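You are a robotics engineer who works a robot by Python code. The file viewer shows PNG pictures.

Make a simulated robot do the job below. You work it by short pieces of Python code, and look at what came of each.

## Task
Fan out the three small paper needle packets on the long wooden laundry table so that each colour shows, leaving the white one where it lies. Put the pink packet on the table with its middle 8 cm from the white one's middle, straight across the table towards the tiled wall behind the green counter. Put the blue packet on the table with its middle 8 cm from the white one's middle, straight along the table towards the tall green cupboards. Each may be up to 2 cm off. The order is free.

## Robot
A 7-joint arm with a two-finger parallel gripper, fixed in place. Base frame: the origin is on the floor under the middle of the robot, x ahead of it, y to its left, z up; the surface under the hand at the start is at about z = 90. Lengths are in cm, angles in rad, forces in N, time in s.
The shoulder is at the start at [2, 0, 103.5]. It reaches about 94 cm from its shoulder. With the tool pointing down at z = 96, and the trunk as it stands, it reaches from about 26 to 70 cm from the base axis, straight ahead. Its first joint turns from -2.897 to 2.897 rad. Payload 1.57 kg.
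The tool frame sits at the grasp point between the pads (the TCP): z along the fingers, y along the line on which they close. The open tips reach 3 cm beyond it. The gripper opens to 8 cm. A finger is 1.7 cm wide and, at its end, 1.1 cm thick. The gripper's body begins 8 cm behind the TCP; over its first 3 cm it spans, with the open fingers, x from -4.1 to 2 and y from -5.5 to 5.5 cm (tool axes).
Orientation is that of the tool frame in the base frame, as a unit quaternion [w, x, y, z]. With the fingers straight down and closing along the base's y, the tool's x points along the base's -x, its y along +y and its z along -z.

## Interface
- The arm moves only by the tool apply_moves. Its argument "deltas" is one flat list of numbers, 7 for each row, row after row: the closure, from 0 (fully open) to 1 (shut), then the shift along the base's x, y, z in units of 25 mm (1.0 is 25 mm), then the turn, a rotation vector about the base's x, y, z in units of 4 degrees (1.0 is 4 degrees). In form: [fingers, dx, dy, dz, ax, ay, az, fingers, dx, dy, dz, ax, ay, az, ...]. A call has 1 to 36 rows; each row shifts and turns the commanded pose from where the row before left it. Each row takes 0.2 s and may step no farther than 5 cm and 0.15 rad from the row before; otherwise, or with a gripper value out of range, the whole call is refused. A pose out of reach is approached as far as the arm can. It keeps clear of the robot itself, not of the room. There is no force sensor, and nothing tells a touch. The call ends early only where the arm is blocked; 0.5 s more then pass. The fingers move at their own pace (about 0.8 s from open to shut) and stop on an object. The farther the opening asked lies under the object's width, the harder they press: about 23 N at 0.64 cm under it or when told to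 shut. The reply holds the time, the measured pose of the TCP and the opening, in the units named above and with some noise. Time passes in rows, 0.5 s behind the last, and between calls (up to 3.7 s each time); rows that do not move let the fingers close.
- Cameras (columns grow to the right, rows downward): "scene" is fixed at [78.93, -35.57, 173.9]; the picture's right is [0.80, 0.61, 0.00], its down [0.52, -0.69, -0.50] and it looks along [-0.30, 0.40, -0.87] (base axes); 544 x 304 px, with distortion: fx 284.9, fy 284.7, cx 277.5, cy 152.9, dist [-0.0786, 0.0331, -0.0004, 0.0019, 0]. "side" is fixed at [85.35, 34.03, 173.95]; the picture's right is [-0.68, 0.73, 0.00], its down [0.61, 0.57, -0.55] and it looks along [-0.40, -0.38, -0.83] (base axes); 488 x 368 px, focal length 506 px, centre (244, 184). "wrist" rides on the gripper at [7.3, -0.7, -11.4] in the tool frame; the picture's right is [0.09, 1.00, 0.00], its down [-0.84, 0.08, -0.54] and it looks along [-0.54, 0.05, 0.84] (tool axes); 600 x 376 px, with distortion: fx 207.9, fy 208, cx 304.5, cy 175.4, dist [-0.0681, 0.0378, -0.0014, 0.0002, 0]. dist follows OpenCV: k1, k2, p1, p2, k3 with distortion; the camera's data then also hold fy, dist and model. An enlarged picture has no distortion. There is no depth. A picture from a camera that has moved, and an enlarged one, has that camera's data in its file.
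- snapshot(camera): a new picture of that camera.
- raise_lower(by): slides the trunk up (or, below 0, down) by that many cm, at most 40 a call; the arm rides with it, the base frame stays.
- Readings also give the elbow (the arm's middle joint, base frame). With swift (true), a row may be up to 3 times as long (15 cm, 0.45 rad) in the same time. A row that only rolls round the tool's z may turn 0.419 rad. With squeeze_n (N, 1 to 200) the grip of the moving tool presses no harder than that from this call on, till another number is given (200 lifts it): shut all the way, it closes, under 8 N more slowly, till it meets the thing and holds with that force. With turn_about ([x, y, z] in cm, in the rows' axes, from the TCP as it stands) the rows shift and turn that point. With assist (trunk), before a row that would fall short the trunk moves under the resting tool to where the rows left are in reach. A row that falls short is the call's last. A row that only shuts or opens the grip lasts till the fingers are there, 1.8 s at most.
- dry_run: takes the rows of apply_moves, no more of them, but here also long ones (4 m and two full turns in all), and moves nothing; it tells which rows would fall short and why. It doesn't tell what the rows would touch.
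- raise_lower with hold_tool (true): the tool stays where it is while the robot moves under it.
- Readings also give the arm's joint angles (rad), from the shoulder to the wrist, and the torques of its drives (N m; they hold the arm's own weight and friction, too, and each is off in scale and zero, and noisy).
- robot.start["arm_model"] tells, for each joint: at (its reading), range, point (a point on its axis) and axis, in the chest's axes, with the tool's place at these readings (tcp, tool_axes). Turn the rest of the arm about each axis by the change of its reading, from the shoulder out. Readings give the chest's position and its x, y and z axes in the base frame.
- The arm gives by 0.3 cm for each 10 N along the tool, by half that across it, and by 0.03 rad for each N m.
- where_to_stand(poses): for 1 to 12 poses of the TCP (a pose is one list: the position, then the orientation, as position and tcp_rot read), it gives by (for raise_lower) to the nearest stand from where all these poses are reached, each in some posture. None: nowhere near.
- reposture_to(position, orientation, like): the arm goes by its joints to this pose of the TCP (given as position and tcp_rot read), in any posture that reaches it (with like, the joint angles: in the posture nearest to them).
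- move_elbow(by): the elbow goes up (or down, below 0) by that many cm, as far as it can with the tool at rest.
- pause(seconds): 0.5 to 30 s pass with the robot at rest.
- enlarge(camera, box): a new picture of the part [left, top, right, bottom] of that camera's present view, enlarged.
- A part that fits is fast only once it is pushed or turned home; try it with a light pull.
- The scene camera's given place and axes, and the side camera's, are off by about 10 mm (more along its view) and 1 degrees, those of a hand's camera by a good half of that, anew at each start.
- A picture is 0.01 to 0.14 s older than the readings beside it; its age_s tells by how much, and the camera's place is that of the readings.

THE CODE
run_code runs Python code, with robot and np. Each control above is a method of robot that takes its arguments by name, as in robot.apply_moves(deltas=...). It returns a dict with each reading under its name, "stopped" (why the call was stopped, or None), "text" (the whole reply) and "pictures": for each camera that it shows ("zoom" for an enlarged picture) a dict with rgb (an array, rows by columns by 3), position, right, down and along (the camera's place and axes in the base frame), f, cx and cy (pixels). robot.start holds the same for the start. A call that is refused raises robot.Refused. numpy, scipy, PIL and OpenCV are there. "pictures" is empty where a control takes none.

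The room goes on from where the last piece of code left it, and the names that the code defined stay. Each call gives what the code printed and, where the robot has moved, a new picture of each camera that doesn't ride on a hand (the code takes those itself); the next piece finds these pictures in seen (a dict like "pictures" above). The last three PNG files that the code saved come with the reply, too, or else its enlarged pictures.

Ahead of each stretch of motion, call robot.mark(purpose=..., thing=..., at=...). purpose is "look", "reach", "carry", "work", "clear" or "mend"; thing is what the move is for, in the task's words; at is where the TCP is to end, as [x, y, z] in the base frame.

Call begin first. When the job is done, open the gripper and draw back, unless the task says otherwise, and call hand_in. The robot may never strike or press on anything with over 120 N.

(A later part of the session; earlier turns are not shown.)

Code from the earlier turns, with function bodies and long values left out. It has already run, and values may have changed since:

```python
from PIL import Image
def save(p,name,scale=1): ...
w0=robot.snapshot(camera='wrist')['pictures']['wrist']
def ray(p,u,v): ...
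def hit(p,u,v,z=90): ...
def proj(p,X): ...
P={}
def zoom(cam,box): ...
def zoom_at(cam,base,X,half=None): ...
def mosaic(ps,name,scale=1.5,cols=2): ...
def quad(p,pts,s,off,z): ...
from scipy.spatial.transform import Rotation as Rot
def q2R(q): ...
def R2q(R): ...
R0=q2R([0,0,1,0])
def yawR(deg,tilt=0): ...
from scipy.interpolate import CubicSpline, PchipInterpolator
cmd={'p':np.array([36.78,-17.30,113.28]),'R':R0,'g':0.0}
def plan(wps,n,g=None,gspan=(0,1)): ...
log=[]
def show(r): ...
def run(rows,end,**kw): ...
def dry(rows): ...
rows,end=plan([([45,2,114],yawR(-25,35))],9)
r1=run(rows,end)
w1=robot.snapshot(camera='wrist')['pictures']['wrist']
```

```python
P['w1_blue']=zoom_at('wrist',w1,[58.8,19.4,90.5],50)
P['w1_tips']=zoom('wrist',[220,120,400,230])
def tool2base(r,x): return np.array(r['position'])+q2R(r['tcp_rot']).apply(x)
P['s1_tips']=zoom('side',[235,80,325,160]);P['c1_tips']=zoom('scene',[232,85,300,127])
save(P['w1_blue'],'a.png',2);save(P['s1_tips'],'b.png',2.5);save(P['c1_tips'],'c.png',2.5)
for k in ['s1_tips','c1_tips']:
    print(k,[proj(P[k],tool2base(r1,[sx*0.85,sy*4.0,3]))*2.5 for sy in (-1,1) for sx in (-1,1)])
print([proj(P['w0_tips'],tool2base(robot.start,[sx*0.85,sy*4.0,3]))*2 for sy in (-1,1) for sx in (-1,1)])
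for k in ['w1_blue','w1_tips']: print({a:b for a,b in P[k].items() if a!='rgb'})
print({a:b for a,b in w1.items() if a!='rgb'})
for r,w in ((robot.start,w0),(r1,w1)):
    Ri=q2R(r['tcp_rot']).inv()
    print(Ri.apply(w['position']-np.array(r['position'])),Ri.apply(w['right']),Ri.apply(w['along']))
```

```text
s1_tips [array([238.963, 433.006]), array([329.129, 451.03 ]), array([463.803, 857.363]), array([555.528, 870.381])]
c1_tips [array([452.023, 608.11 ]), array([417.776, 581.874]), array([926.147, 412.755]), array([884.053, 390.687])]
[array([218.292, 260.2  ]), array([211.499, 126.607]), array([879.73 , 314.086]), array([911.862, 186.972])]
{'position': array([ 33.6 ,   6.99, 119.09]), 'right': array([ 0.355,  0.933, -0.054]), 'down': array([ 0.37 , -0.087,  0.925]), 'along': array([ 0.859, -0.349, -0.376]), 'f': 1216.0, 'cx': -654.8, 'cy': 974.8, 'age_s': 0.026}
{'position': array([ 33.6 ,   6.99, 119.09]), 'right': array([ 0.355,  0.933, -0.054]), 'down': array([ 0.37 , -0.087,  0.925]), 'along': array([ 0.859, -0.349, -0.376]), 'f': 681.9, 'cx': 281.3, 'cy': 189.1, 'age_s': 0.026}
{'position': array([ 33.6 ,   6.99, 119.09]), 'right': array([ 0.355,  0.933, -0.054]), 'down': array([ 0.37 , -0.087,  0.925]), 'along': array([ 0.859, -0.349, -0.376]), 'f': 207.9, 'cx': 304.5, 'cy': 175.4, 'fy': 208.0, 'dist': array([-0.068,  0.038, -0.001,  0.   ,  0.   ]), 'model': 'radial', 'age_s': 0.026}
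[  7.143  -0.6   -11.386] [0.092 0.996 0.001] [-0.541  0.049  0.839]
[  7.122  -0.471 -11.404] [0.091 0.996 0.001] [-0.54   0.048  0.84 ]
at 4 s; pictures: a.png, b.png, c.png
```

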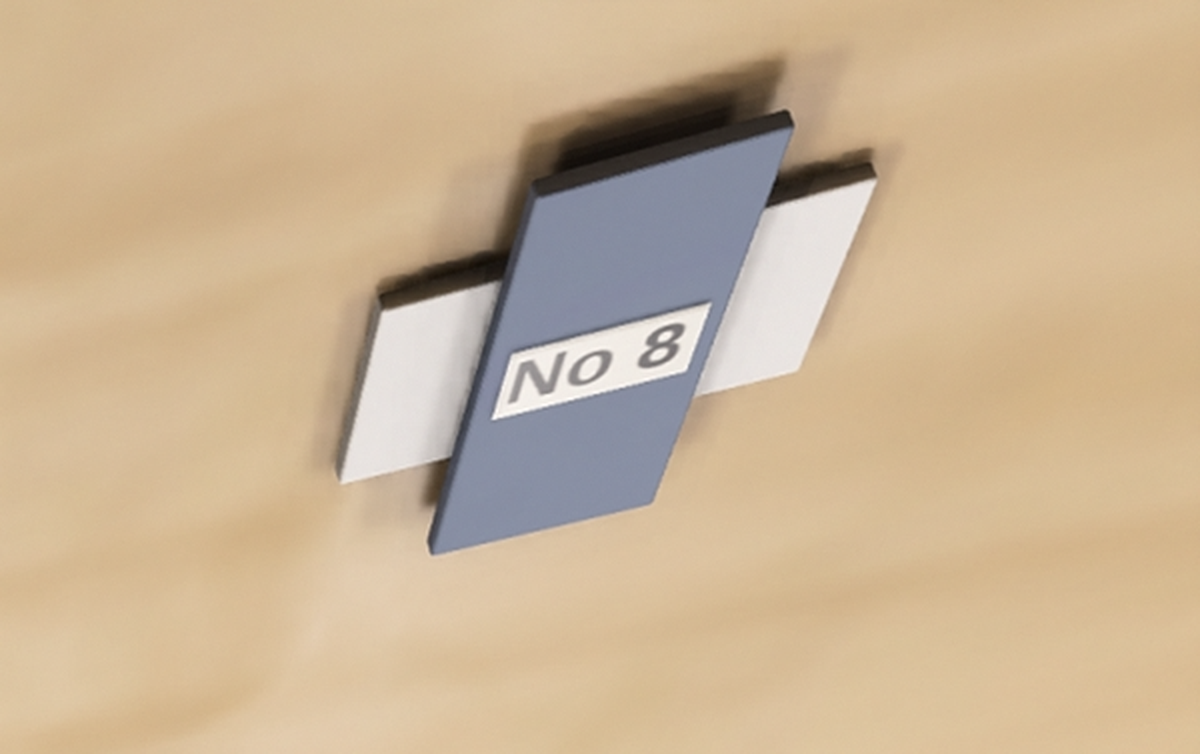

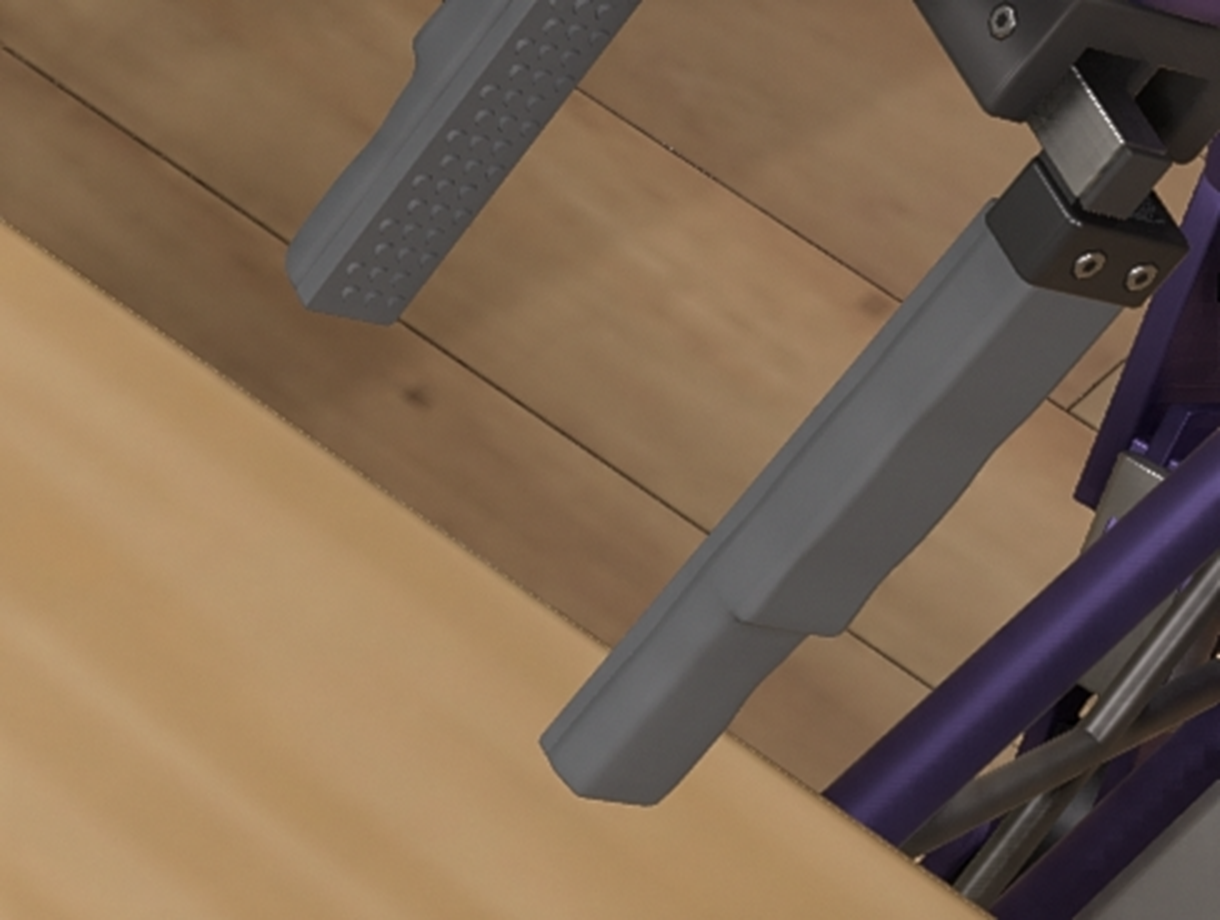

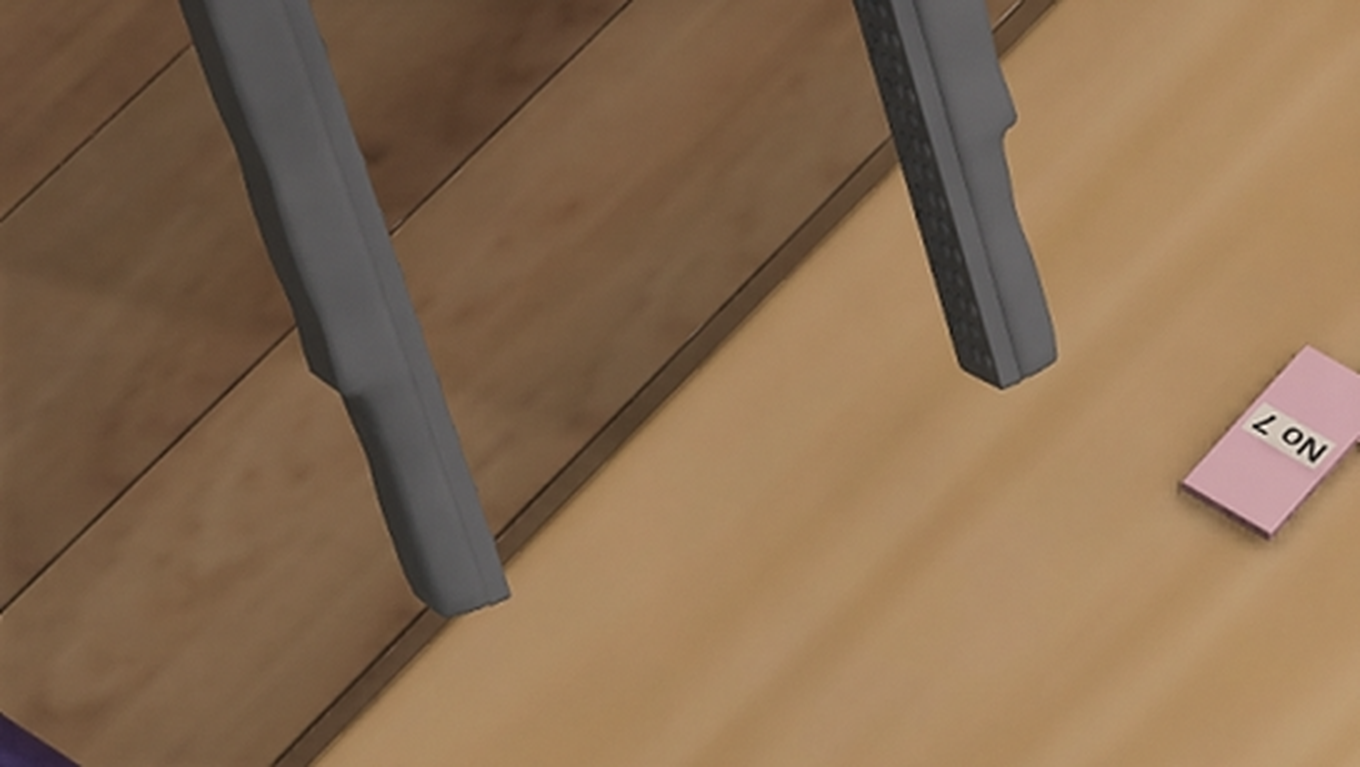

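```python
from scipy.optimize import least_squares
def camR(p):
    M=np.array([p['right'],p['down'],p['along']]).T
    U,_,Vt=np.linalg.svd(M);return Rot.from_matrix(U@Vt)
F={0:(w0,[robot.start]),1:(w1,[r1])}   # frame: wrist picture, readings
OBS=[]  # (picture key, camera, frame, kind, data, u, v, sigma)
def add(key,cam,fr,s,off,items,sig=0.8):
    for what,(u,v) in items:
        OBS.append((key,cam,fr,what,(u-off[0]+0.5)/s-0.5,(v-off[1]+0.5)/s-0.5,sig))
def C(name,pts,order=((-1,-1),(-1,1),(1,1),(1,-1)),top=1): return [((name,o[0],o[1],top),p) for o,p in zip(order,pts) if p is not None]
add('w0_pk','wrist',0,2,(0,0),C('blue',[(357,551),(442,557),(354,685),(274,679)])+C('white',[(284,572),(454,586),(411,650),(246,637)])+C('pink',[(769,86),(971,105),(901,196),(708,177)])+C('pink',[(763,81),None,None,(699,172)],top=0))
add('w1_blue','wrist',1,2,(0,0),C('blue',[(537,197),(794,126),(653,503),(433,555)])+C('blue',[(533,181),(788,110)],top=0)+C('white',[(383,310),(877,177),(799,372),(342,484)])+C('white',[(379,295),(871,162)],top=0))
add('w0_tips','wrist',0,2,(0,0),[(('tip',1,-1,8.03),(215,170)),(('tip',-1,-1,8.03),(220,299)),(('tip',1,1,8.03),(965,241)),(('tip',-1,1,8.03),(930,366))],1.2)
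add('s1_tips','side',1,2.5,(0,0),[(('tip',-1,-1,8.03),(307,308)),(('tip',1,-1,8.03),(392,324)),(('tip',-1,1,8.03),(540,742))],1.5)
add('c1_tips','scene',1,2.5,(0,0),[(('tip',-1,-1,8.03),(510,595)),(('tip',-1,1,8.03),(1003,389)),(('tip',1,1,8.03),(960,364))],1.2)
add('s_blue','side',0,1.3,(0,0),C('blue',[(363,24),(517,151),(252,437),(100,305)])+C('white',[(219,38),(528,298),(398,443),(89,177)]),2)
add('s_pink','side',0,1.3,(707,0),C('pink',[(917,48),(1230,284),(1115,417),(801,175)]),2)
add('c_blue','scene',0,1.3,(0,478),C('blue',[(244,653),(294,592),(451,685),(402,746)])+C('white',[(257,716),(357,592),(434,636),(334,761)]),1.5)
add('c_pink','scene',0,1.3,(707,478),C('pink',[(966,720),(1067,609),(1137,649),(1037,762)]),1.5)
OBJ={'blue':([58.5,19.2,0],0,1),'white':([58.5,19.2,0],1,0),'pink':([44.3,22.8,0],1,0)} # init, long axis, level
def BA(verbose=True):
    ts=[];rs=[]
    for k,(w,rr) in F.items():
        for r in rr:
            Rc=camR(w);ts.append(Rc.inv().apply(np.array(r['position'])-w['position']));rs.append((Rc.inv()*q2R(r['tcp_rot'])).as_quat())
    T0=np.mean(ts,0);RT=Rot.from_quat(rs).mean()
    names=list(OBJ);fk=list(F)
    x0=np.r_[np.zeros(18),90,4.5,2.2,0.22,0.8,3.0,0,np.ravel([OBJ[n][0] for n in names]),np.zeros(6*len(fk))]
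    nb=25+3*len(names)
    def frame(x,fr):
        w=F[fr][0];e=x[nb+6*fk.index(fr):][:6]
        return w['position']+e[:3],Rot.from_rotvec(e[3:])*camR(w)
    def tool(x,fr):
        o,Rc=frame(x,fr);return o+Rc.apply(T0),Rc*RT
    def point(x,what,fr):
        if what[0]=='tip':
            o,Rt=tool(x,fr);return o+Rt.apply([what[1]*x[22],what[2]*(what[3]/2+x[24]),x[23]])
        i=names.index(what[0]);cx,cy,a=x[25+3*i:28+3*i];_,la,lev=OBJ[what[0]]
        d=np.array([what[1]*(x[20] if la else x[19]),what[2]*(x[19] if la else x[20])])/2
        return np.array([cx+np.cos(a)*d[0]-np.sin(a)*d[1],cy+np.sin(a)*d[0]+np.cos(a)*d[1],x[18]+x[21]*(lev+what[3])])
    def cam(x,p,c,fr):
        j={'wrist':0,'side':6,'scene':12}[c]
        o,Rc=frame(x,fr) if c=='wrist' else (p['position'],camR(p))
        M=(Rc*Rot.from_rotvec(x[j+3:j+6])).as_matrix();q=dict(p);q.update(position=o+Rc.apply(x[j:j+3]),right=M[:,0],down=M[:,1],along=M[:,2]);return q
    def res(x):
        out=[];cc={}
        for key,c,fr,what,u,v,s in OBS:
            if key not in cc: cc[key]=cam(x,P[key],c,fr)
            out+=list((proj(cc[key],point(x,what,fr))-[u,v])/s)
        out+=list(x[:3]/0.5)+list(x[3:6]/0.01)+list(x[6:9]/1.2)+list(x[9:12]/0.017)+list(x[12:15]/1.2)+list(x[15:18]/0.017)
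        out+=[(x[18]-90)/1,(x[22]-0.8)/0.1,(x[23]-3)/0.05,x[24]/0.05]
        for i in range(len(fk)): out+=list(x[nb+6*i:][:3]/0.02)+list(x[nb+6*i+3:][:3]/0.0005)
        return np.array(out)
    s=least_squares(res,x0,x_scale='jac',loss='soft_l1',f_scale=2);x=s.x;sd=np.sqrt(np.diag(np.linalg.inv(s.jac.T@s.jac)))
    if verbose:
        print('rms',np.sqrt(np.mean(s.fun**2)),'max',np.abs(s.fun).max(),OBS[min(np.abs(s.fun).argmax()//2,len(OBS)-1)])
        print('wrist',x[:6],'side',x[6:12],'scene',x[12:18]);print('table,L,W,t,hw,tipz,dgap',x[18:25],'sd',sd[18:25])
        for i,n in enumerate(names): print(n,x[25+3*i:27+3*i],np.degrees(x[27+3*i]),'sd',sd[25+3*i:27+3*i])
        print('T scatter',np.array(ts)-T0)
        print('tool',tool(x,fk[-1])[0])
    return dict(x=x,cam=lambda p,c,fr=None:cam(x,p,c,fr),tool=lambda fr:tool(x,fr),point=lambda w,fr=None:point(x,w,fr),T0=T0,RT=RT)
B=BA()
```

```text
rms 0.5047551620548577 max 2.275983505896495 ('c_pink', 'scene', 0, ('pink', 1, -1, 1), 253.73076923076923, 218.34615384615384, 1.5)
wrist [-0.253 -0.569  0.587  0.001 -0.006 -0.012] side [-0.291  0.857 -0.274 -0.011 -0.008  0.002] scene [-0.251 -0.315  0.716 -0.006 -0.01   0.006]
table,L,W,t,hw,tipz,dgap [89.705  4.394  2.187  0.266  0.814  2.983  0.114] sd [0.144 0.022 0.013 0.011 0.015 0.048 0.023]
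blue [58.012 18.196] 0.20443892917377499 sd [0.124 0.086]
white [57.997 18.188] 0.2405260717173552 sd [0.124 0.086]
pink [43.968 21.693] 0.14302451690399093 sd [0.103 0.122]
T scatter [[ 0.062  0.007  0.001]
 [-0.062 -0.007 -0.001]]
tool [ 45.043   2.217 113.874]
at 4 s; pictures: none, as the robot has not moved
```

```python
Rp=yawR(0,3)
rows,end=plan([([44.2,17,104],yawR(-3,8)),([43.7,21.7,96.0],Rp)],12,g=0.2,gspan=(0.2,0.8))
dry(rows)
robot.mark(purpose='reach',thing='pink packet',at=[43.8,21.7,92.8])
r2=run(rows,end)
w2=robot.snapshot(camera='wrist')['pictures']['wrist']
F[2]=(w2,[r2])
wc=B['cam']
P['w2_pink']=zoom('wrist',[220,90,400,203]);P['w2_blue']=zoom_at('wrist',w2,[58.5,18.8,90],55)
P['s2']=zoom('side',[315,205,395,275]);P['c2']=zoom('scene',[270,80,335,120])
save(w2,'a.png',2);mosaic([P['w2_pink'],P['w2_blue']],'b.png',2,1);mosaic([P['s2'],P['c2']],'c.png',2,1)
```

```text
max step 3.2278041712557073 0.10829715676592627
every row is in reach
stopped None t 6.9 pos [43.85, 21.78, 96.08] err [0.15 0.08 0.08] roterr [-0.232  0.136  0.109] gap 6.42
 q [1.693, -0.86, 1.735, 1.847, 0.908, 1.22, -0.236] tau [-0.63, 13.61, -6.13, -4.36, 0.02, -0.13, -0.04] chest [-0.07, -0.08, 103.65] elbow [9.06, 26.88, 126.86]
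at 7 s; pictures: scene, side, a.png, b.png, c.png
```

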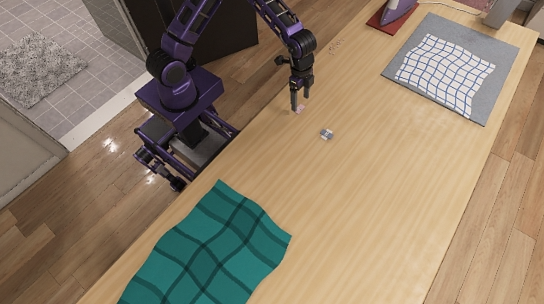

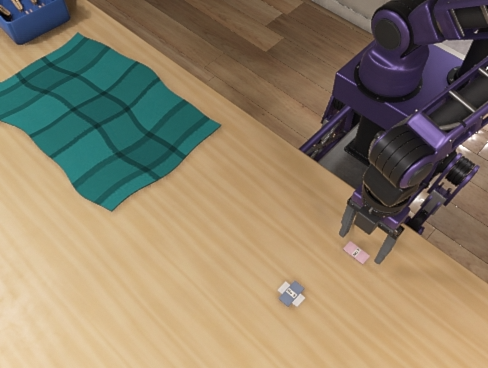

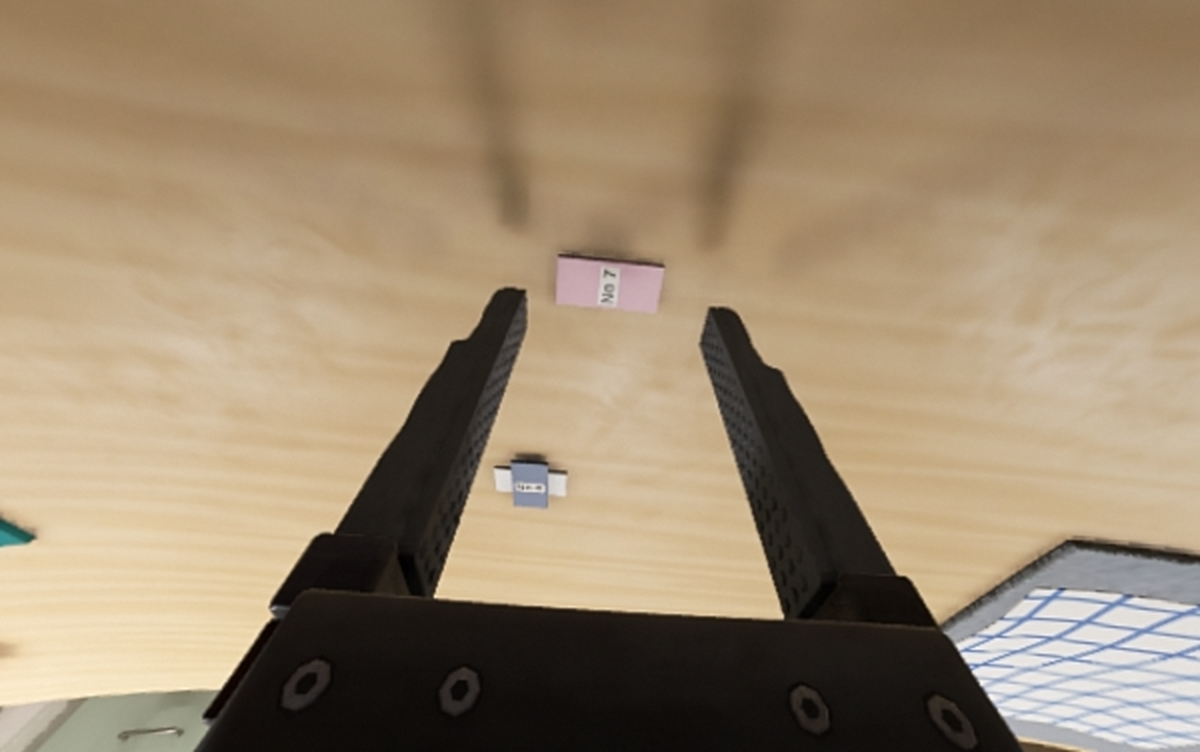

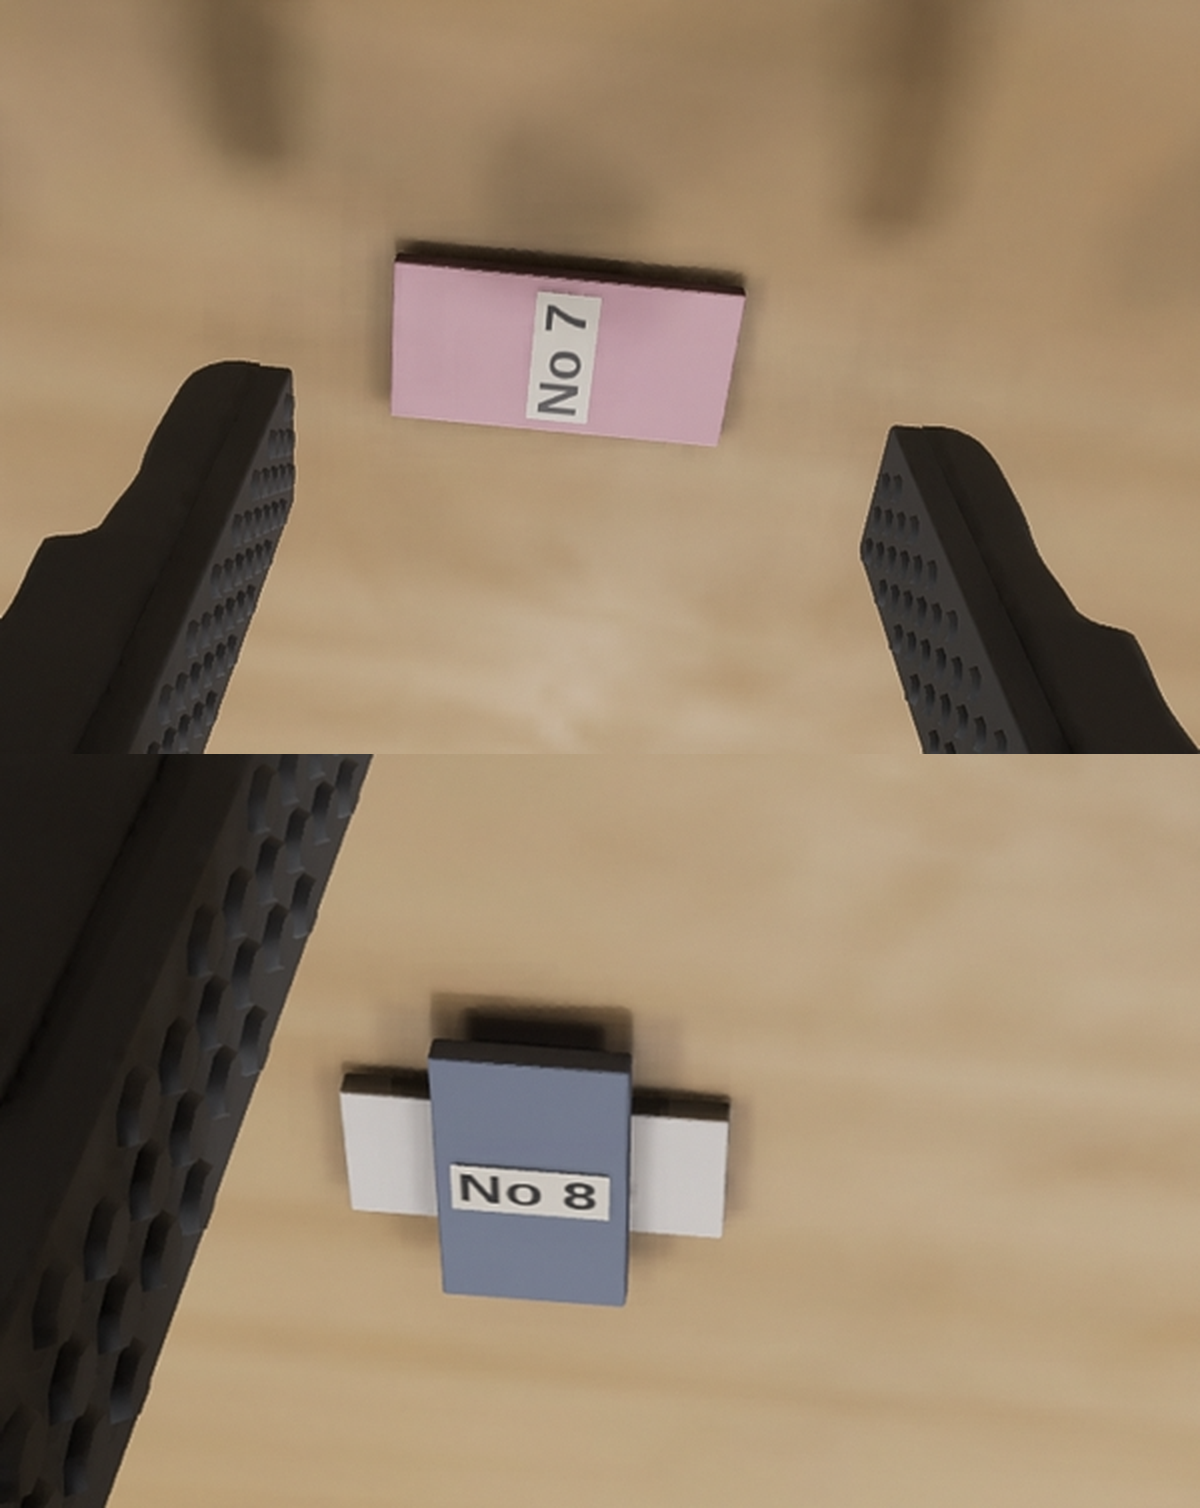

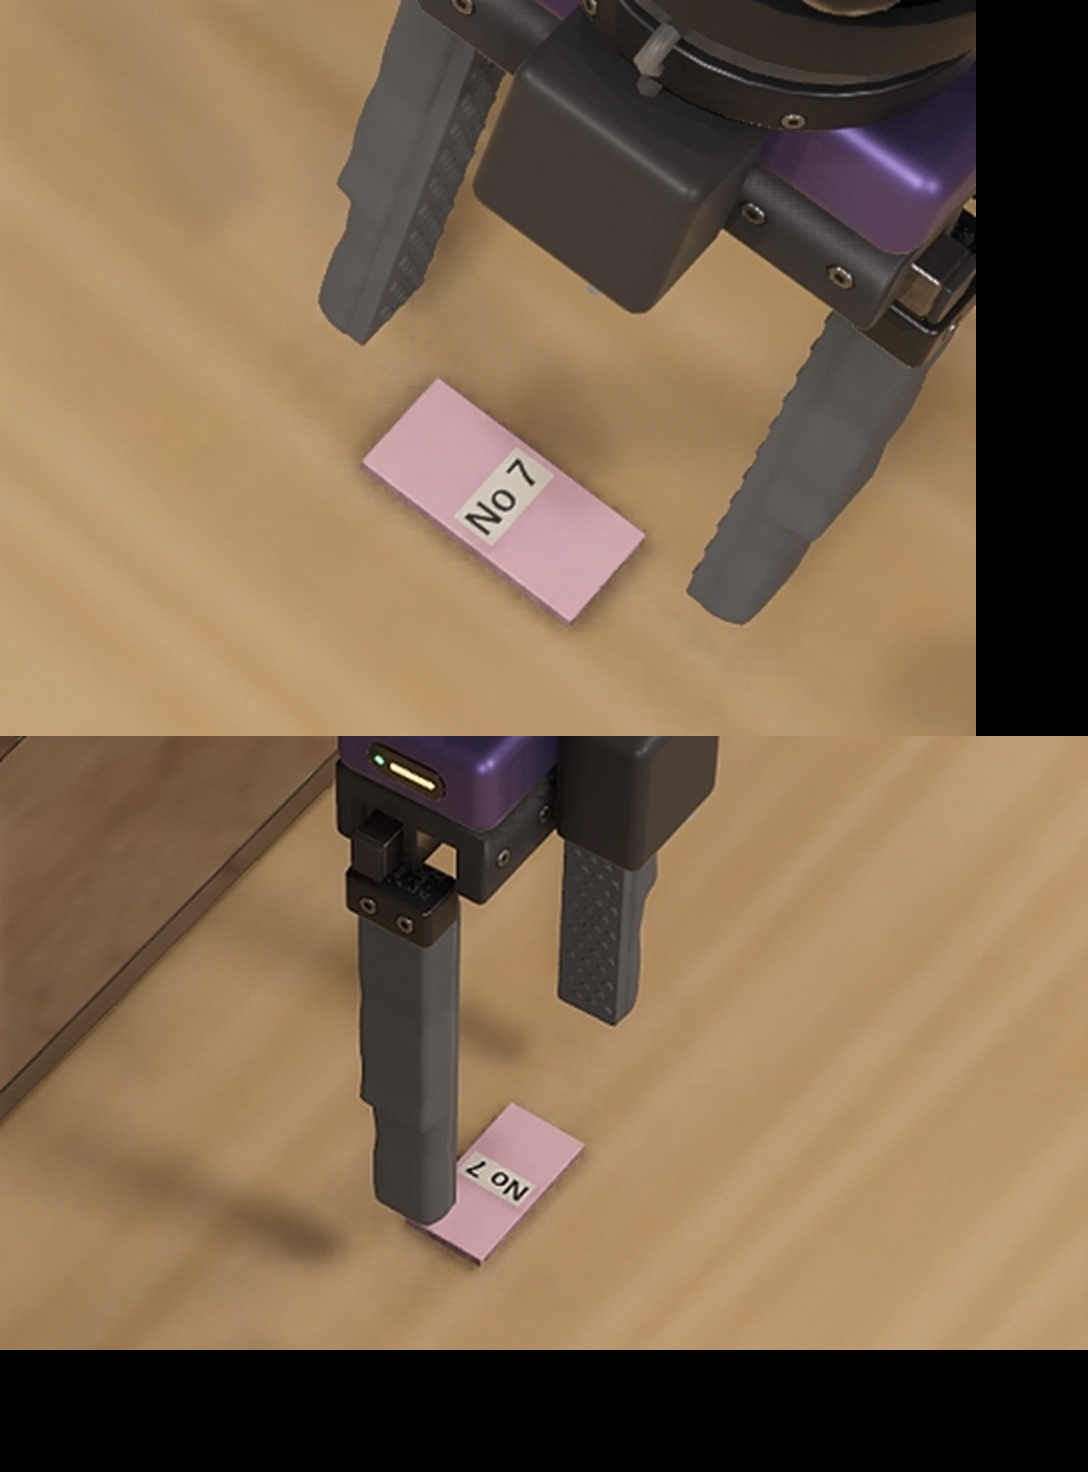

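```python
add('w2_pink','wrist',2,2,(0,0),C('pink',[(395,262),(745,295),(718,446),(392,415)])+C('pink',[(397,254),(743,287)],top=0)+[(('tip',1,-1,6.42),(291,369)),(('tip',-1,-1,6.42),(294,497)),(('tip',1,1,6.42),(893,426)),(('tip',-1,1,6.42),(861,552))])
add('w2_blue','wrist',2,2,(0,754),C('blue',[(428,1058),(632,1072),(626,1306),(443,1292)])+C('blue',[(431,1039),(631,1053)],top=0)+C('white',[(340,1092),(729,1121),(721,1238),(352,1210)])+C('white',[(344,1074),(728,1103)],top=0))
add('s2','side',2,2,(0,0),C('pink',[(438,378),(645,535),(570,622),(361,463)])+[(('tip',-1,-1,6.42),(362,345)),(('tip',-1,1,6.42),(687,591))],1.0)
add('c2','scene',2,2,(0,736),C('pink',[None,(512,1103),(585,1144),(482,1261)])+[(('tip',-1,1,6.42),(615,1025)),(('tip',1,1,6.42),(559,997))],1.0)
B=BA()
for k in F: print(k,B['tool'](k)[0],F[k][1][0]['position'])
```

```text
rms 0.5800710727046293 max 2.3511060256904415 ('w2_blue', 'wrist', 2, ('blue', -1, 1, 1), 315.75, 158.75, 0.8)
wrist [-0.293 -0.561  0.785 -0.002 -0.002 -0.012] side [-0.304  1.323  0.633 -0.004 -0.008 -0.001] scene [ 0.099 -0.365  1.556 -0.005 -0.014  0.001]
table,L,W,t,hw,tipz,dgap [90.129  4.342  2.165  0.263  0.808  2.964  0.072] sd [0.053 0.008 0.007 0.008 0.008 0.046 0.01 ]
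blue [57.836 17.986] 0.4645184306255285 sd [0.032 0.026]
white [57.82  17.978] 0.4187138469338127 sd [0.032 0.026]
pink [43.945 21.388] 0.40955284947073806 sd [0.025 0.025]
T scatter [[ 0.03  -0.06  -0.04 ]
 [-0.094 -0.074 -0.042]
 [ 0.064  0.134  0.083]]
tool [43.701 21.714 96.065]
0 [ 36.841 -17.347 113.264] [36.75, -17.33, 113.26]
1 [ 45.1     2.207 113.918] [45.02, 2.16, 113.87]
2 [43.701 21.714 96.065] [43.85, 21.78, 96.08]
at 7 s; pictures: none, as the robot has not moved
```

```python
import inspect
def BA(verbose=True,sp=0.02,sr=0.0005):
    ts=[];rs=[]
    for k,(w,rr) in F.items():
        for r in rr:
            Rc=camR(w);ts.append(Rc.inv().apply(np.array(r['position'])-w['position']));rs.append((Rc.inv()*q2R(r['tcp_rot'])).as_quat())
    T0=np.mean(ts,0);RT=Rot.from_quat(rs).mean()
    names=list(OBJ);fk=list(F)
    x0=np.r_[np.zeros(18),90,4.5,2.2,0.22,0.8,3.0,0,np.ravel([OBJ[n][0] for n in names]),np.zeros(6*len(fk))]
    nb=25+3*len(names)
    def frame(x,fr):
        w=F[fr][0];e=x[nb+6*fk.index(fr):][:6]
        return w['position']+e[:3],Rot.from_rotvec(e[3:])*camR(w)
    def tool(x,fr):
        o,Rc=frame(x,fr);return o+Rc.apply(T0),Rc*RT
    def point(x,what,fr):
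        if what[0]=='tip':
            o,Rt=tool(x,fr);return o+Rt.apply([what[1]*x[22],what[2]*(what[3]/2+x[24]),x[23]])
        i=names.index(what[0]);cx,cy,a=x[25+3*i:28+3*i];_,la,lev=OBJ[what[0]]
        d=np.array([what[1]*(x[20] if la else x[19]),what[2]*(x[19] if la else x[20])])/2
        return np.array([cx+np.cos(a)*d[0]-np.sin(a)*d[1],cy+np.sin(a)*d[0]+np.cos(a)*d[1],x[18]+x[21]*(lev+what[3])])
    def cam(x,p,c,fr):
        j={'wrist':0,'side':6,'scene':12}[c]
        o,Rc=frame(x,fr) if c=='wrist' else (p['position'],camR(p))
        M=(Rc*Rot.from_rotvec(x[j+3:j+6])).as_matrix();q=dict(p);q.update(position=o+Rc.apply(x[j:j+3]),right=M[:,0],down=M[:,1],along=M[:,2]);return q
    def res(x):
        out=[];cc={}
        for key,c,fr,what,u,v,s in OBS:
            if key not in cc: cc[key]=cam(x,P[key],c,fr)
            out+=list((proj(cc[key],point(x,what,fr))-[u,v])/s)
        out+=list(x[:3]/0.5)+list(x[3:6]/0.01)+list(x[6:9]/1.2)+list(x[9:12]/0.017)+list(x[12:15]/1.2)+list(x[15:18]/0.017)
        out+=[(x[18]-90)/1,(x[22]-0.8)/0.1,(x[23]-3)/0.05,x[24]/0.05]
        for i in range(len(fk)): out+=list(x[nb+6*i:][:3]/sp)+list(x[nb+6*i+3:][:3]/sr)
        return np.array(out)
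    s=least_squares(res,x0,x_scale='jac',loss='soft_l1',f_scale=2);x=s.x;cov=np.linalg.inv(s.jac.T@s.jac);sd=np.sqrt(np.diag(cov))
    def clear(x): return np.array([point(x,('tip',a,b,F[fk[-1]][1][-1]['finger_gap']),fk[-1])[2]-x[18] for a in (-1,1) for b in (-1,1)])
    g=np.array([(clear(x+1e-5*e).mean()-clear(x).mean())/1e-5 for e in np.eye(len(x))])
    if verbose:
        print('rms',np.sqrt(np.mean(s.fun**2)),'cost',s.cost,'max',np.abs(s.fun).max())
        print('wrist',x[:6]);print('table,L,W,t,hw,tipz,dgap',x[18:25],'sd',sd[18:25])
        for i,n in enumerate(names): print(n,x[25+3*i:27+3*i],np.degrees(x[27+3*i]))
        print('tool',tool(x,fk[-1])[0],'tip clearance',clear(x),'sd',np.sqrt(g@cov@g));print('frames',x[nb:].reshape(-1,6));print()
    return dict(x=x,cam=lambda p,c,fr=None:cam(x,p,c,fr),tool=lambda fr:tool(x,fr),point=lambda w,fr=None:point(x,w,fr),T0=T0,RT=RT,clear=clear(x))
for sp,sr in ((0.02,0.0005),(0.1,0.002),(0.3,0.006)): B=BA(sp=sp,sr=sr)
```

```text
rms 0.5800710727046293 cost 35.48599777860413 max 2.3511060256904415
wrist [-0.293 -0.561  0.785 -0.002 -0.002 -0.012]
table,L,W,t,hw,tipz,dgap [90.129  4.342  2.165  0.263  0.808  2.964  0.072] sd [0.053 0.008 0.007 0.008 0.008 0.046 0.01 ]
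blue [57.836 17.986] 0.4645184306255285
white [57.82  17.978] 0.4187138469338127
pink [43.945 21.388] 0.40955284947073806
tool [43.701 21.714 96.065] tip clearance [3.026 3.003 2.948 2.925] sd 0.025909522267384126
frames [[ 0.014  0.006  0.004  0.    -0.    -0.   ]
 [-0.016 -0.017  0.002 -0.     0.    -0.   ]
 [ 0.001  0.01  -0.005  0.    -0.     0.   ]]

rms 0.5289433495942092 cost 29.644715452763993 max 2.2581987359238553
wrist [-0.267 -0.547  0.774 -0.001 -0.004 -0.012]
table,L,W,t,hw,tipz,dgap [90.036  4.356  2.173  0.262  0.808  2.986  0.079] sd [0.105 0.016 0.01  0.008 0.009 0.05  0.016]
blue [57.889 17.977] 0.3657339412464196
white [57.871 17.97 ] 0.3850913211559133
pink [43.98  21.408] 0.36475327427889265
tool [43.728 21.732 96.014] tip clearance [3.044 3.025 2.965 2.946] sd 0.03044784757690075
frames [[ 0.061  0.03  -0.006  0.001  0.    -0.001]
 [-0.087 -0.06   0.077 -0.001 -0.    -0.   ]
 [ 0.025  0.021 -0.059  0.001 -0.     0.   ]]

rms 0.5086111321941275 cost 27.397597658971268 max 2.209367272410816
wrist [-0.242 -0.533  0.756  0.    -0.005 -0.013]
table,L,W,t,hw,tipz,dgap [90.011  4.364  2.177  0.262  0.808  2.99   0.084] sd [0.223 0.028 0.015 0.008 0.01  0.05  0.024]
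blue [57.926 17.961] 0.27388512813148086
white [57.908 17.953] 0.32458925827985174
pink [44.01  21.419] 0.2809539564822036
tool [43.755 21.736 95.994] tip clearance [3.04  3.034 2.961 2.955] sd 0.03552487975153616
frames [[ 0.124 -0.023  0.024  0.002  0.001 -0.   ]
 [-0.124 -0.05   0.123 -0.002 -0.001 -0.   ]
 [ 0.044  0.012 -0.085  0.003 -0.001 -0.001]]
at 7 s; pictures: none, as the robot has not moved
```

```python
B=BA(False,sp=0.1,sr=0.002)
tgt=cmd['p']+[0.08,-0.32,-2.90]
rows,end=plan([(tgt,Rp)],5)
robot.mark(purpose='reach',thing='pink packet',at=list(map(float,tgt)))
r3=run(rows,end)
w3=robot.snapshot(camera='wrist')['pictures']['wrist']
F[3]=(w3,[r3])
P['w3_pink']=zoom('wrist',[245,125,375,206]);P['w3_blue']=zoom_at('wrist',w3,[58.5,18.8,90],55)
P['s3']=zoom('side',[325,225,390,275]);P['c3']=zoom('scene',[275,92,325,120])
mosaic([P['w3_pink'],P['w3_blue']],'b.png',2,1);mosaic([P['s3'],P['c3']],'c.png',2,1)
print(w3['position']-w2['position'])
```

```text
stopped None t 8.3 pos [43.84, 21.37, 93.05] err [ 0.06 -0.01 -0.05] roterr [-0.232  0.136  0.109] gap 6.42
 q [1.717, -0.885, 1.782, 1.885, 0.951, 1.162, -0.271] tau [-0.22, 13.19, -5.94, -4.24, 0.04, -0.11, -0.07] chest [-0.06, -0.08, 103.65] elbow [9.71, 27.15, 126.04]
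[ 0.04 -0.48 -2.96]
at 8 s; pictures: scene, side, b.png, c.png
```

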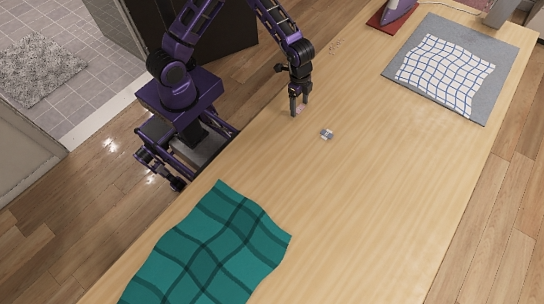

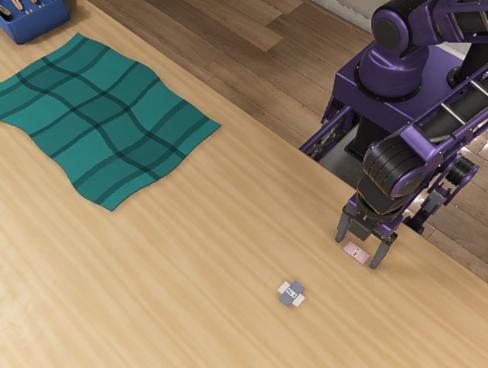

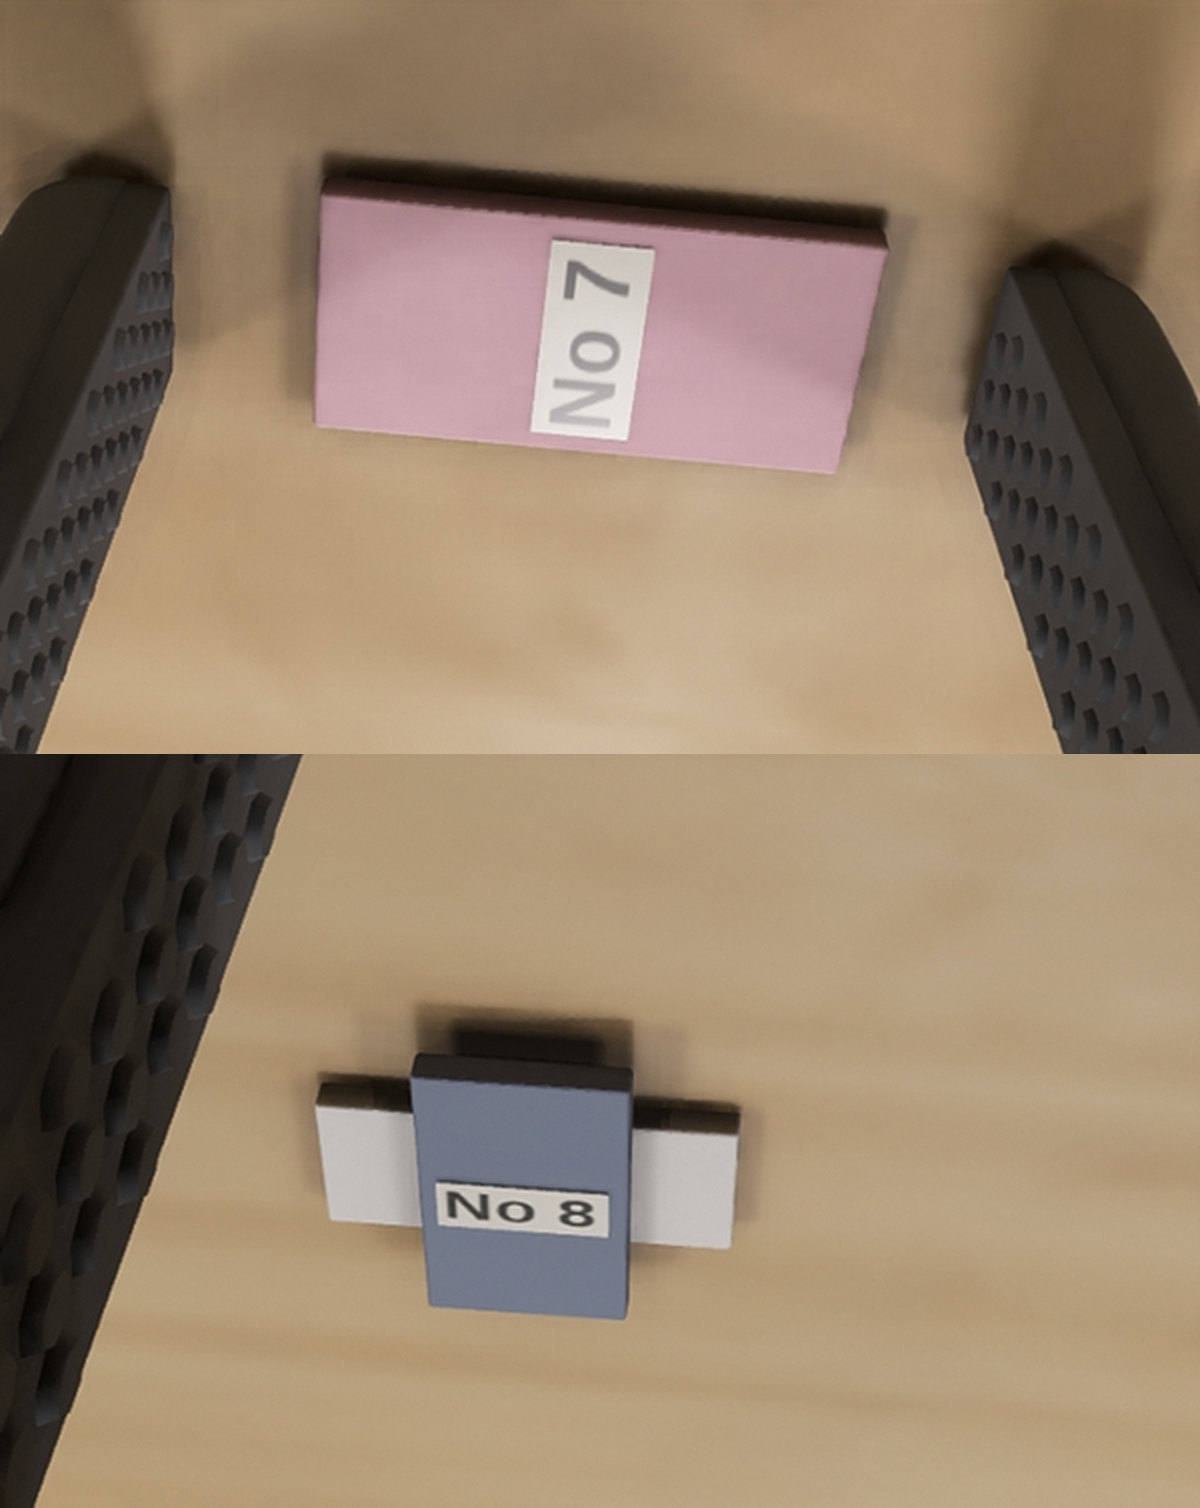

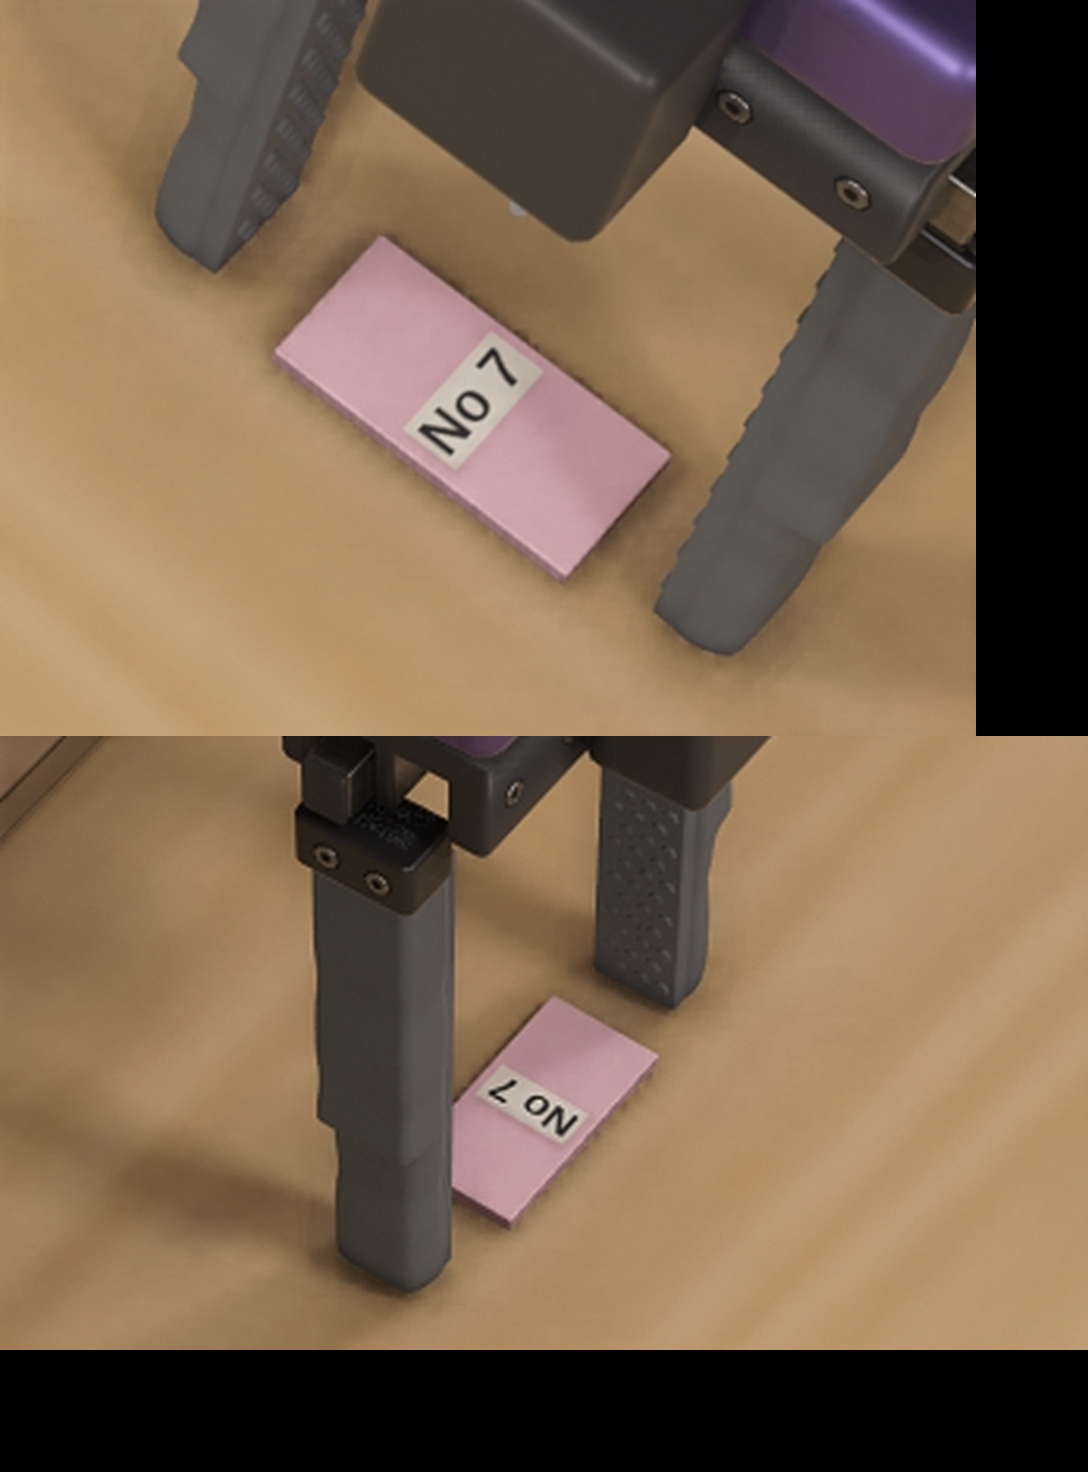

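```python
add('w3_pink','wrist',3,2,(0,0),C('pink',[(321,196),(888,250),(836,473),(315,427)])+C('pink',[(325,180),(884,233)],top=0)+[(('tip',1,-1,6.42),(168,188)),(('tip',-1,-1,6.42),(172,367)),(('tip',1,1,6.42),(1009,268)),(('tip',-1,1,6.42),(965,443))],1.0)
add('w3_blue','wrist',3,2,(0,754),C('blue',[(410,1077),(633,1091),(627,1319),(429,1305)])+C('blue',[(415,1054),(632,1069)],top=0)+C('white',[(315,1104),(739,1135),(730,1249),(330,1220)])+C('white',[(320,1083),(739,1113)],top=0))
add('s3','side',3,2,(0,0),C('pink',[(382,235),(671,453),(565,574),(274,352)])+[(('tip',-1,-1,6.42),(215,273)),(('tip',-1,1,6.42),(653,609))],1.0)
add('c3','scene',3,2,(0,736),C('pink',[None,(555,996),(659,1054),(511,1220)])+[(('tip',-1,1,6.42),(673,1008)),(('tip',1,1,6.42),(595,967))],1.0)
B=BA(sp=0.1,sr=0.002)
if B['clear'].max()<0.17:
    robot.mark(purpose='reach',thing='pink packet',at=list(map(float,cmd['p'])))
    r4=run([[1,0,0,0,0,0,0]],(cmd['p'],cmd['R'],1.0),squeeze_n=8)
    P['w4_pink']=zoom('wrist',[245,125,375,206]);P['c4']=zoom('scene',[275,92,325,120])
    mosaic([P['w4_pink'],P['c4']],'b.png',2,1)
```

```text
rms 0.5598397329827176 cost 43.75212691994315 max 2.3055179830566885
wrist [-0.225 -0.554  0.818 -0.001 -0.005 -0.013]
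table,L,W,t,hw,tipz,dgap [90.     4.357  2.173  0.262  0.807  2.985  0.075] sd [0.084 0.014 0.008 0.006 0.006 0.05  0.012]
blue [57.937 17.964] 0.35148003262124766
white [57.915 17.958] 0.3484059064883604
pink [44.034 21.399] 0.3094530767632772
tool [43.753 21.319 93.122] tip clearance [0.187 0.178 0.104 0.095] sd 0.01808767397288193
frames [[ 0.076  0.027  0.003  0.001  0.001 -0.001]
 [-0.096 -0.054  0.077 -0.001 -0.    -0.   ]
 [ 0.064 -0.011 -0.076  0.001 -0.    -0.001]
 [-0.042  0.029  0.005  0.    -0.001  0.001]]
at 8 s; pictures: none, as the robot has not moved
```

```python
tgt=cmd['p']+[0.05,0.04,-0.08]
robot.mark(purpose='reach',thing='pink packet',at=list(map(float,tgt)))
r4=run([[0.3,0.05/2.5,0.04/2.5,-0.08/2.5,0,0,0],[1,0,0,0,0,0,0]],(tgt,cmd['R'],1.0),squeeze_n=8)
w4=robot.snapshot(camera='wrist')['pictures']['wrist']
P['w4_pink']=zoom('wrist',[245,125,375,206]);P['c4']=zoom('scene',[275,92,325,120])
mosaic([P['w4_pink'],P['c4']],'b.png',2,1)
print(w4['position']-w3['position'])
```

```text
stopped None t 10.2 pos [43.82, 21.39, 93.0] err [-0.01 -0.03 -0.02] roterr [-0.118  0.136  0.112] gap 4.36
 q [1.717, -0.883, 1.784, 1.887, 0.953, 1.162, -0.272] tau [-0.37, 13.48, -6.03, -4.35, 0.02, -0.11, -0.04] chest [-0.07, -0.08, 103.65] elbow [9.71, 27.15, 126.04]
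[-0.02  0.   -0.05]
at 10 s; pictures: scene, side, b.png
```

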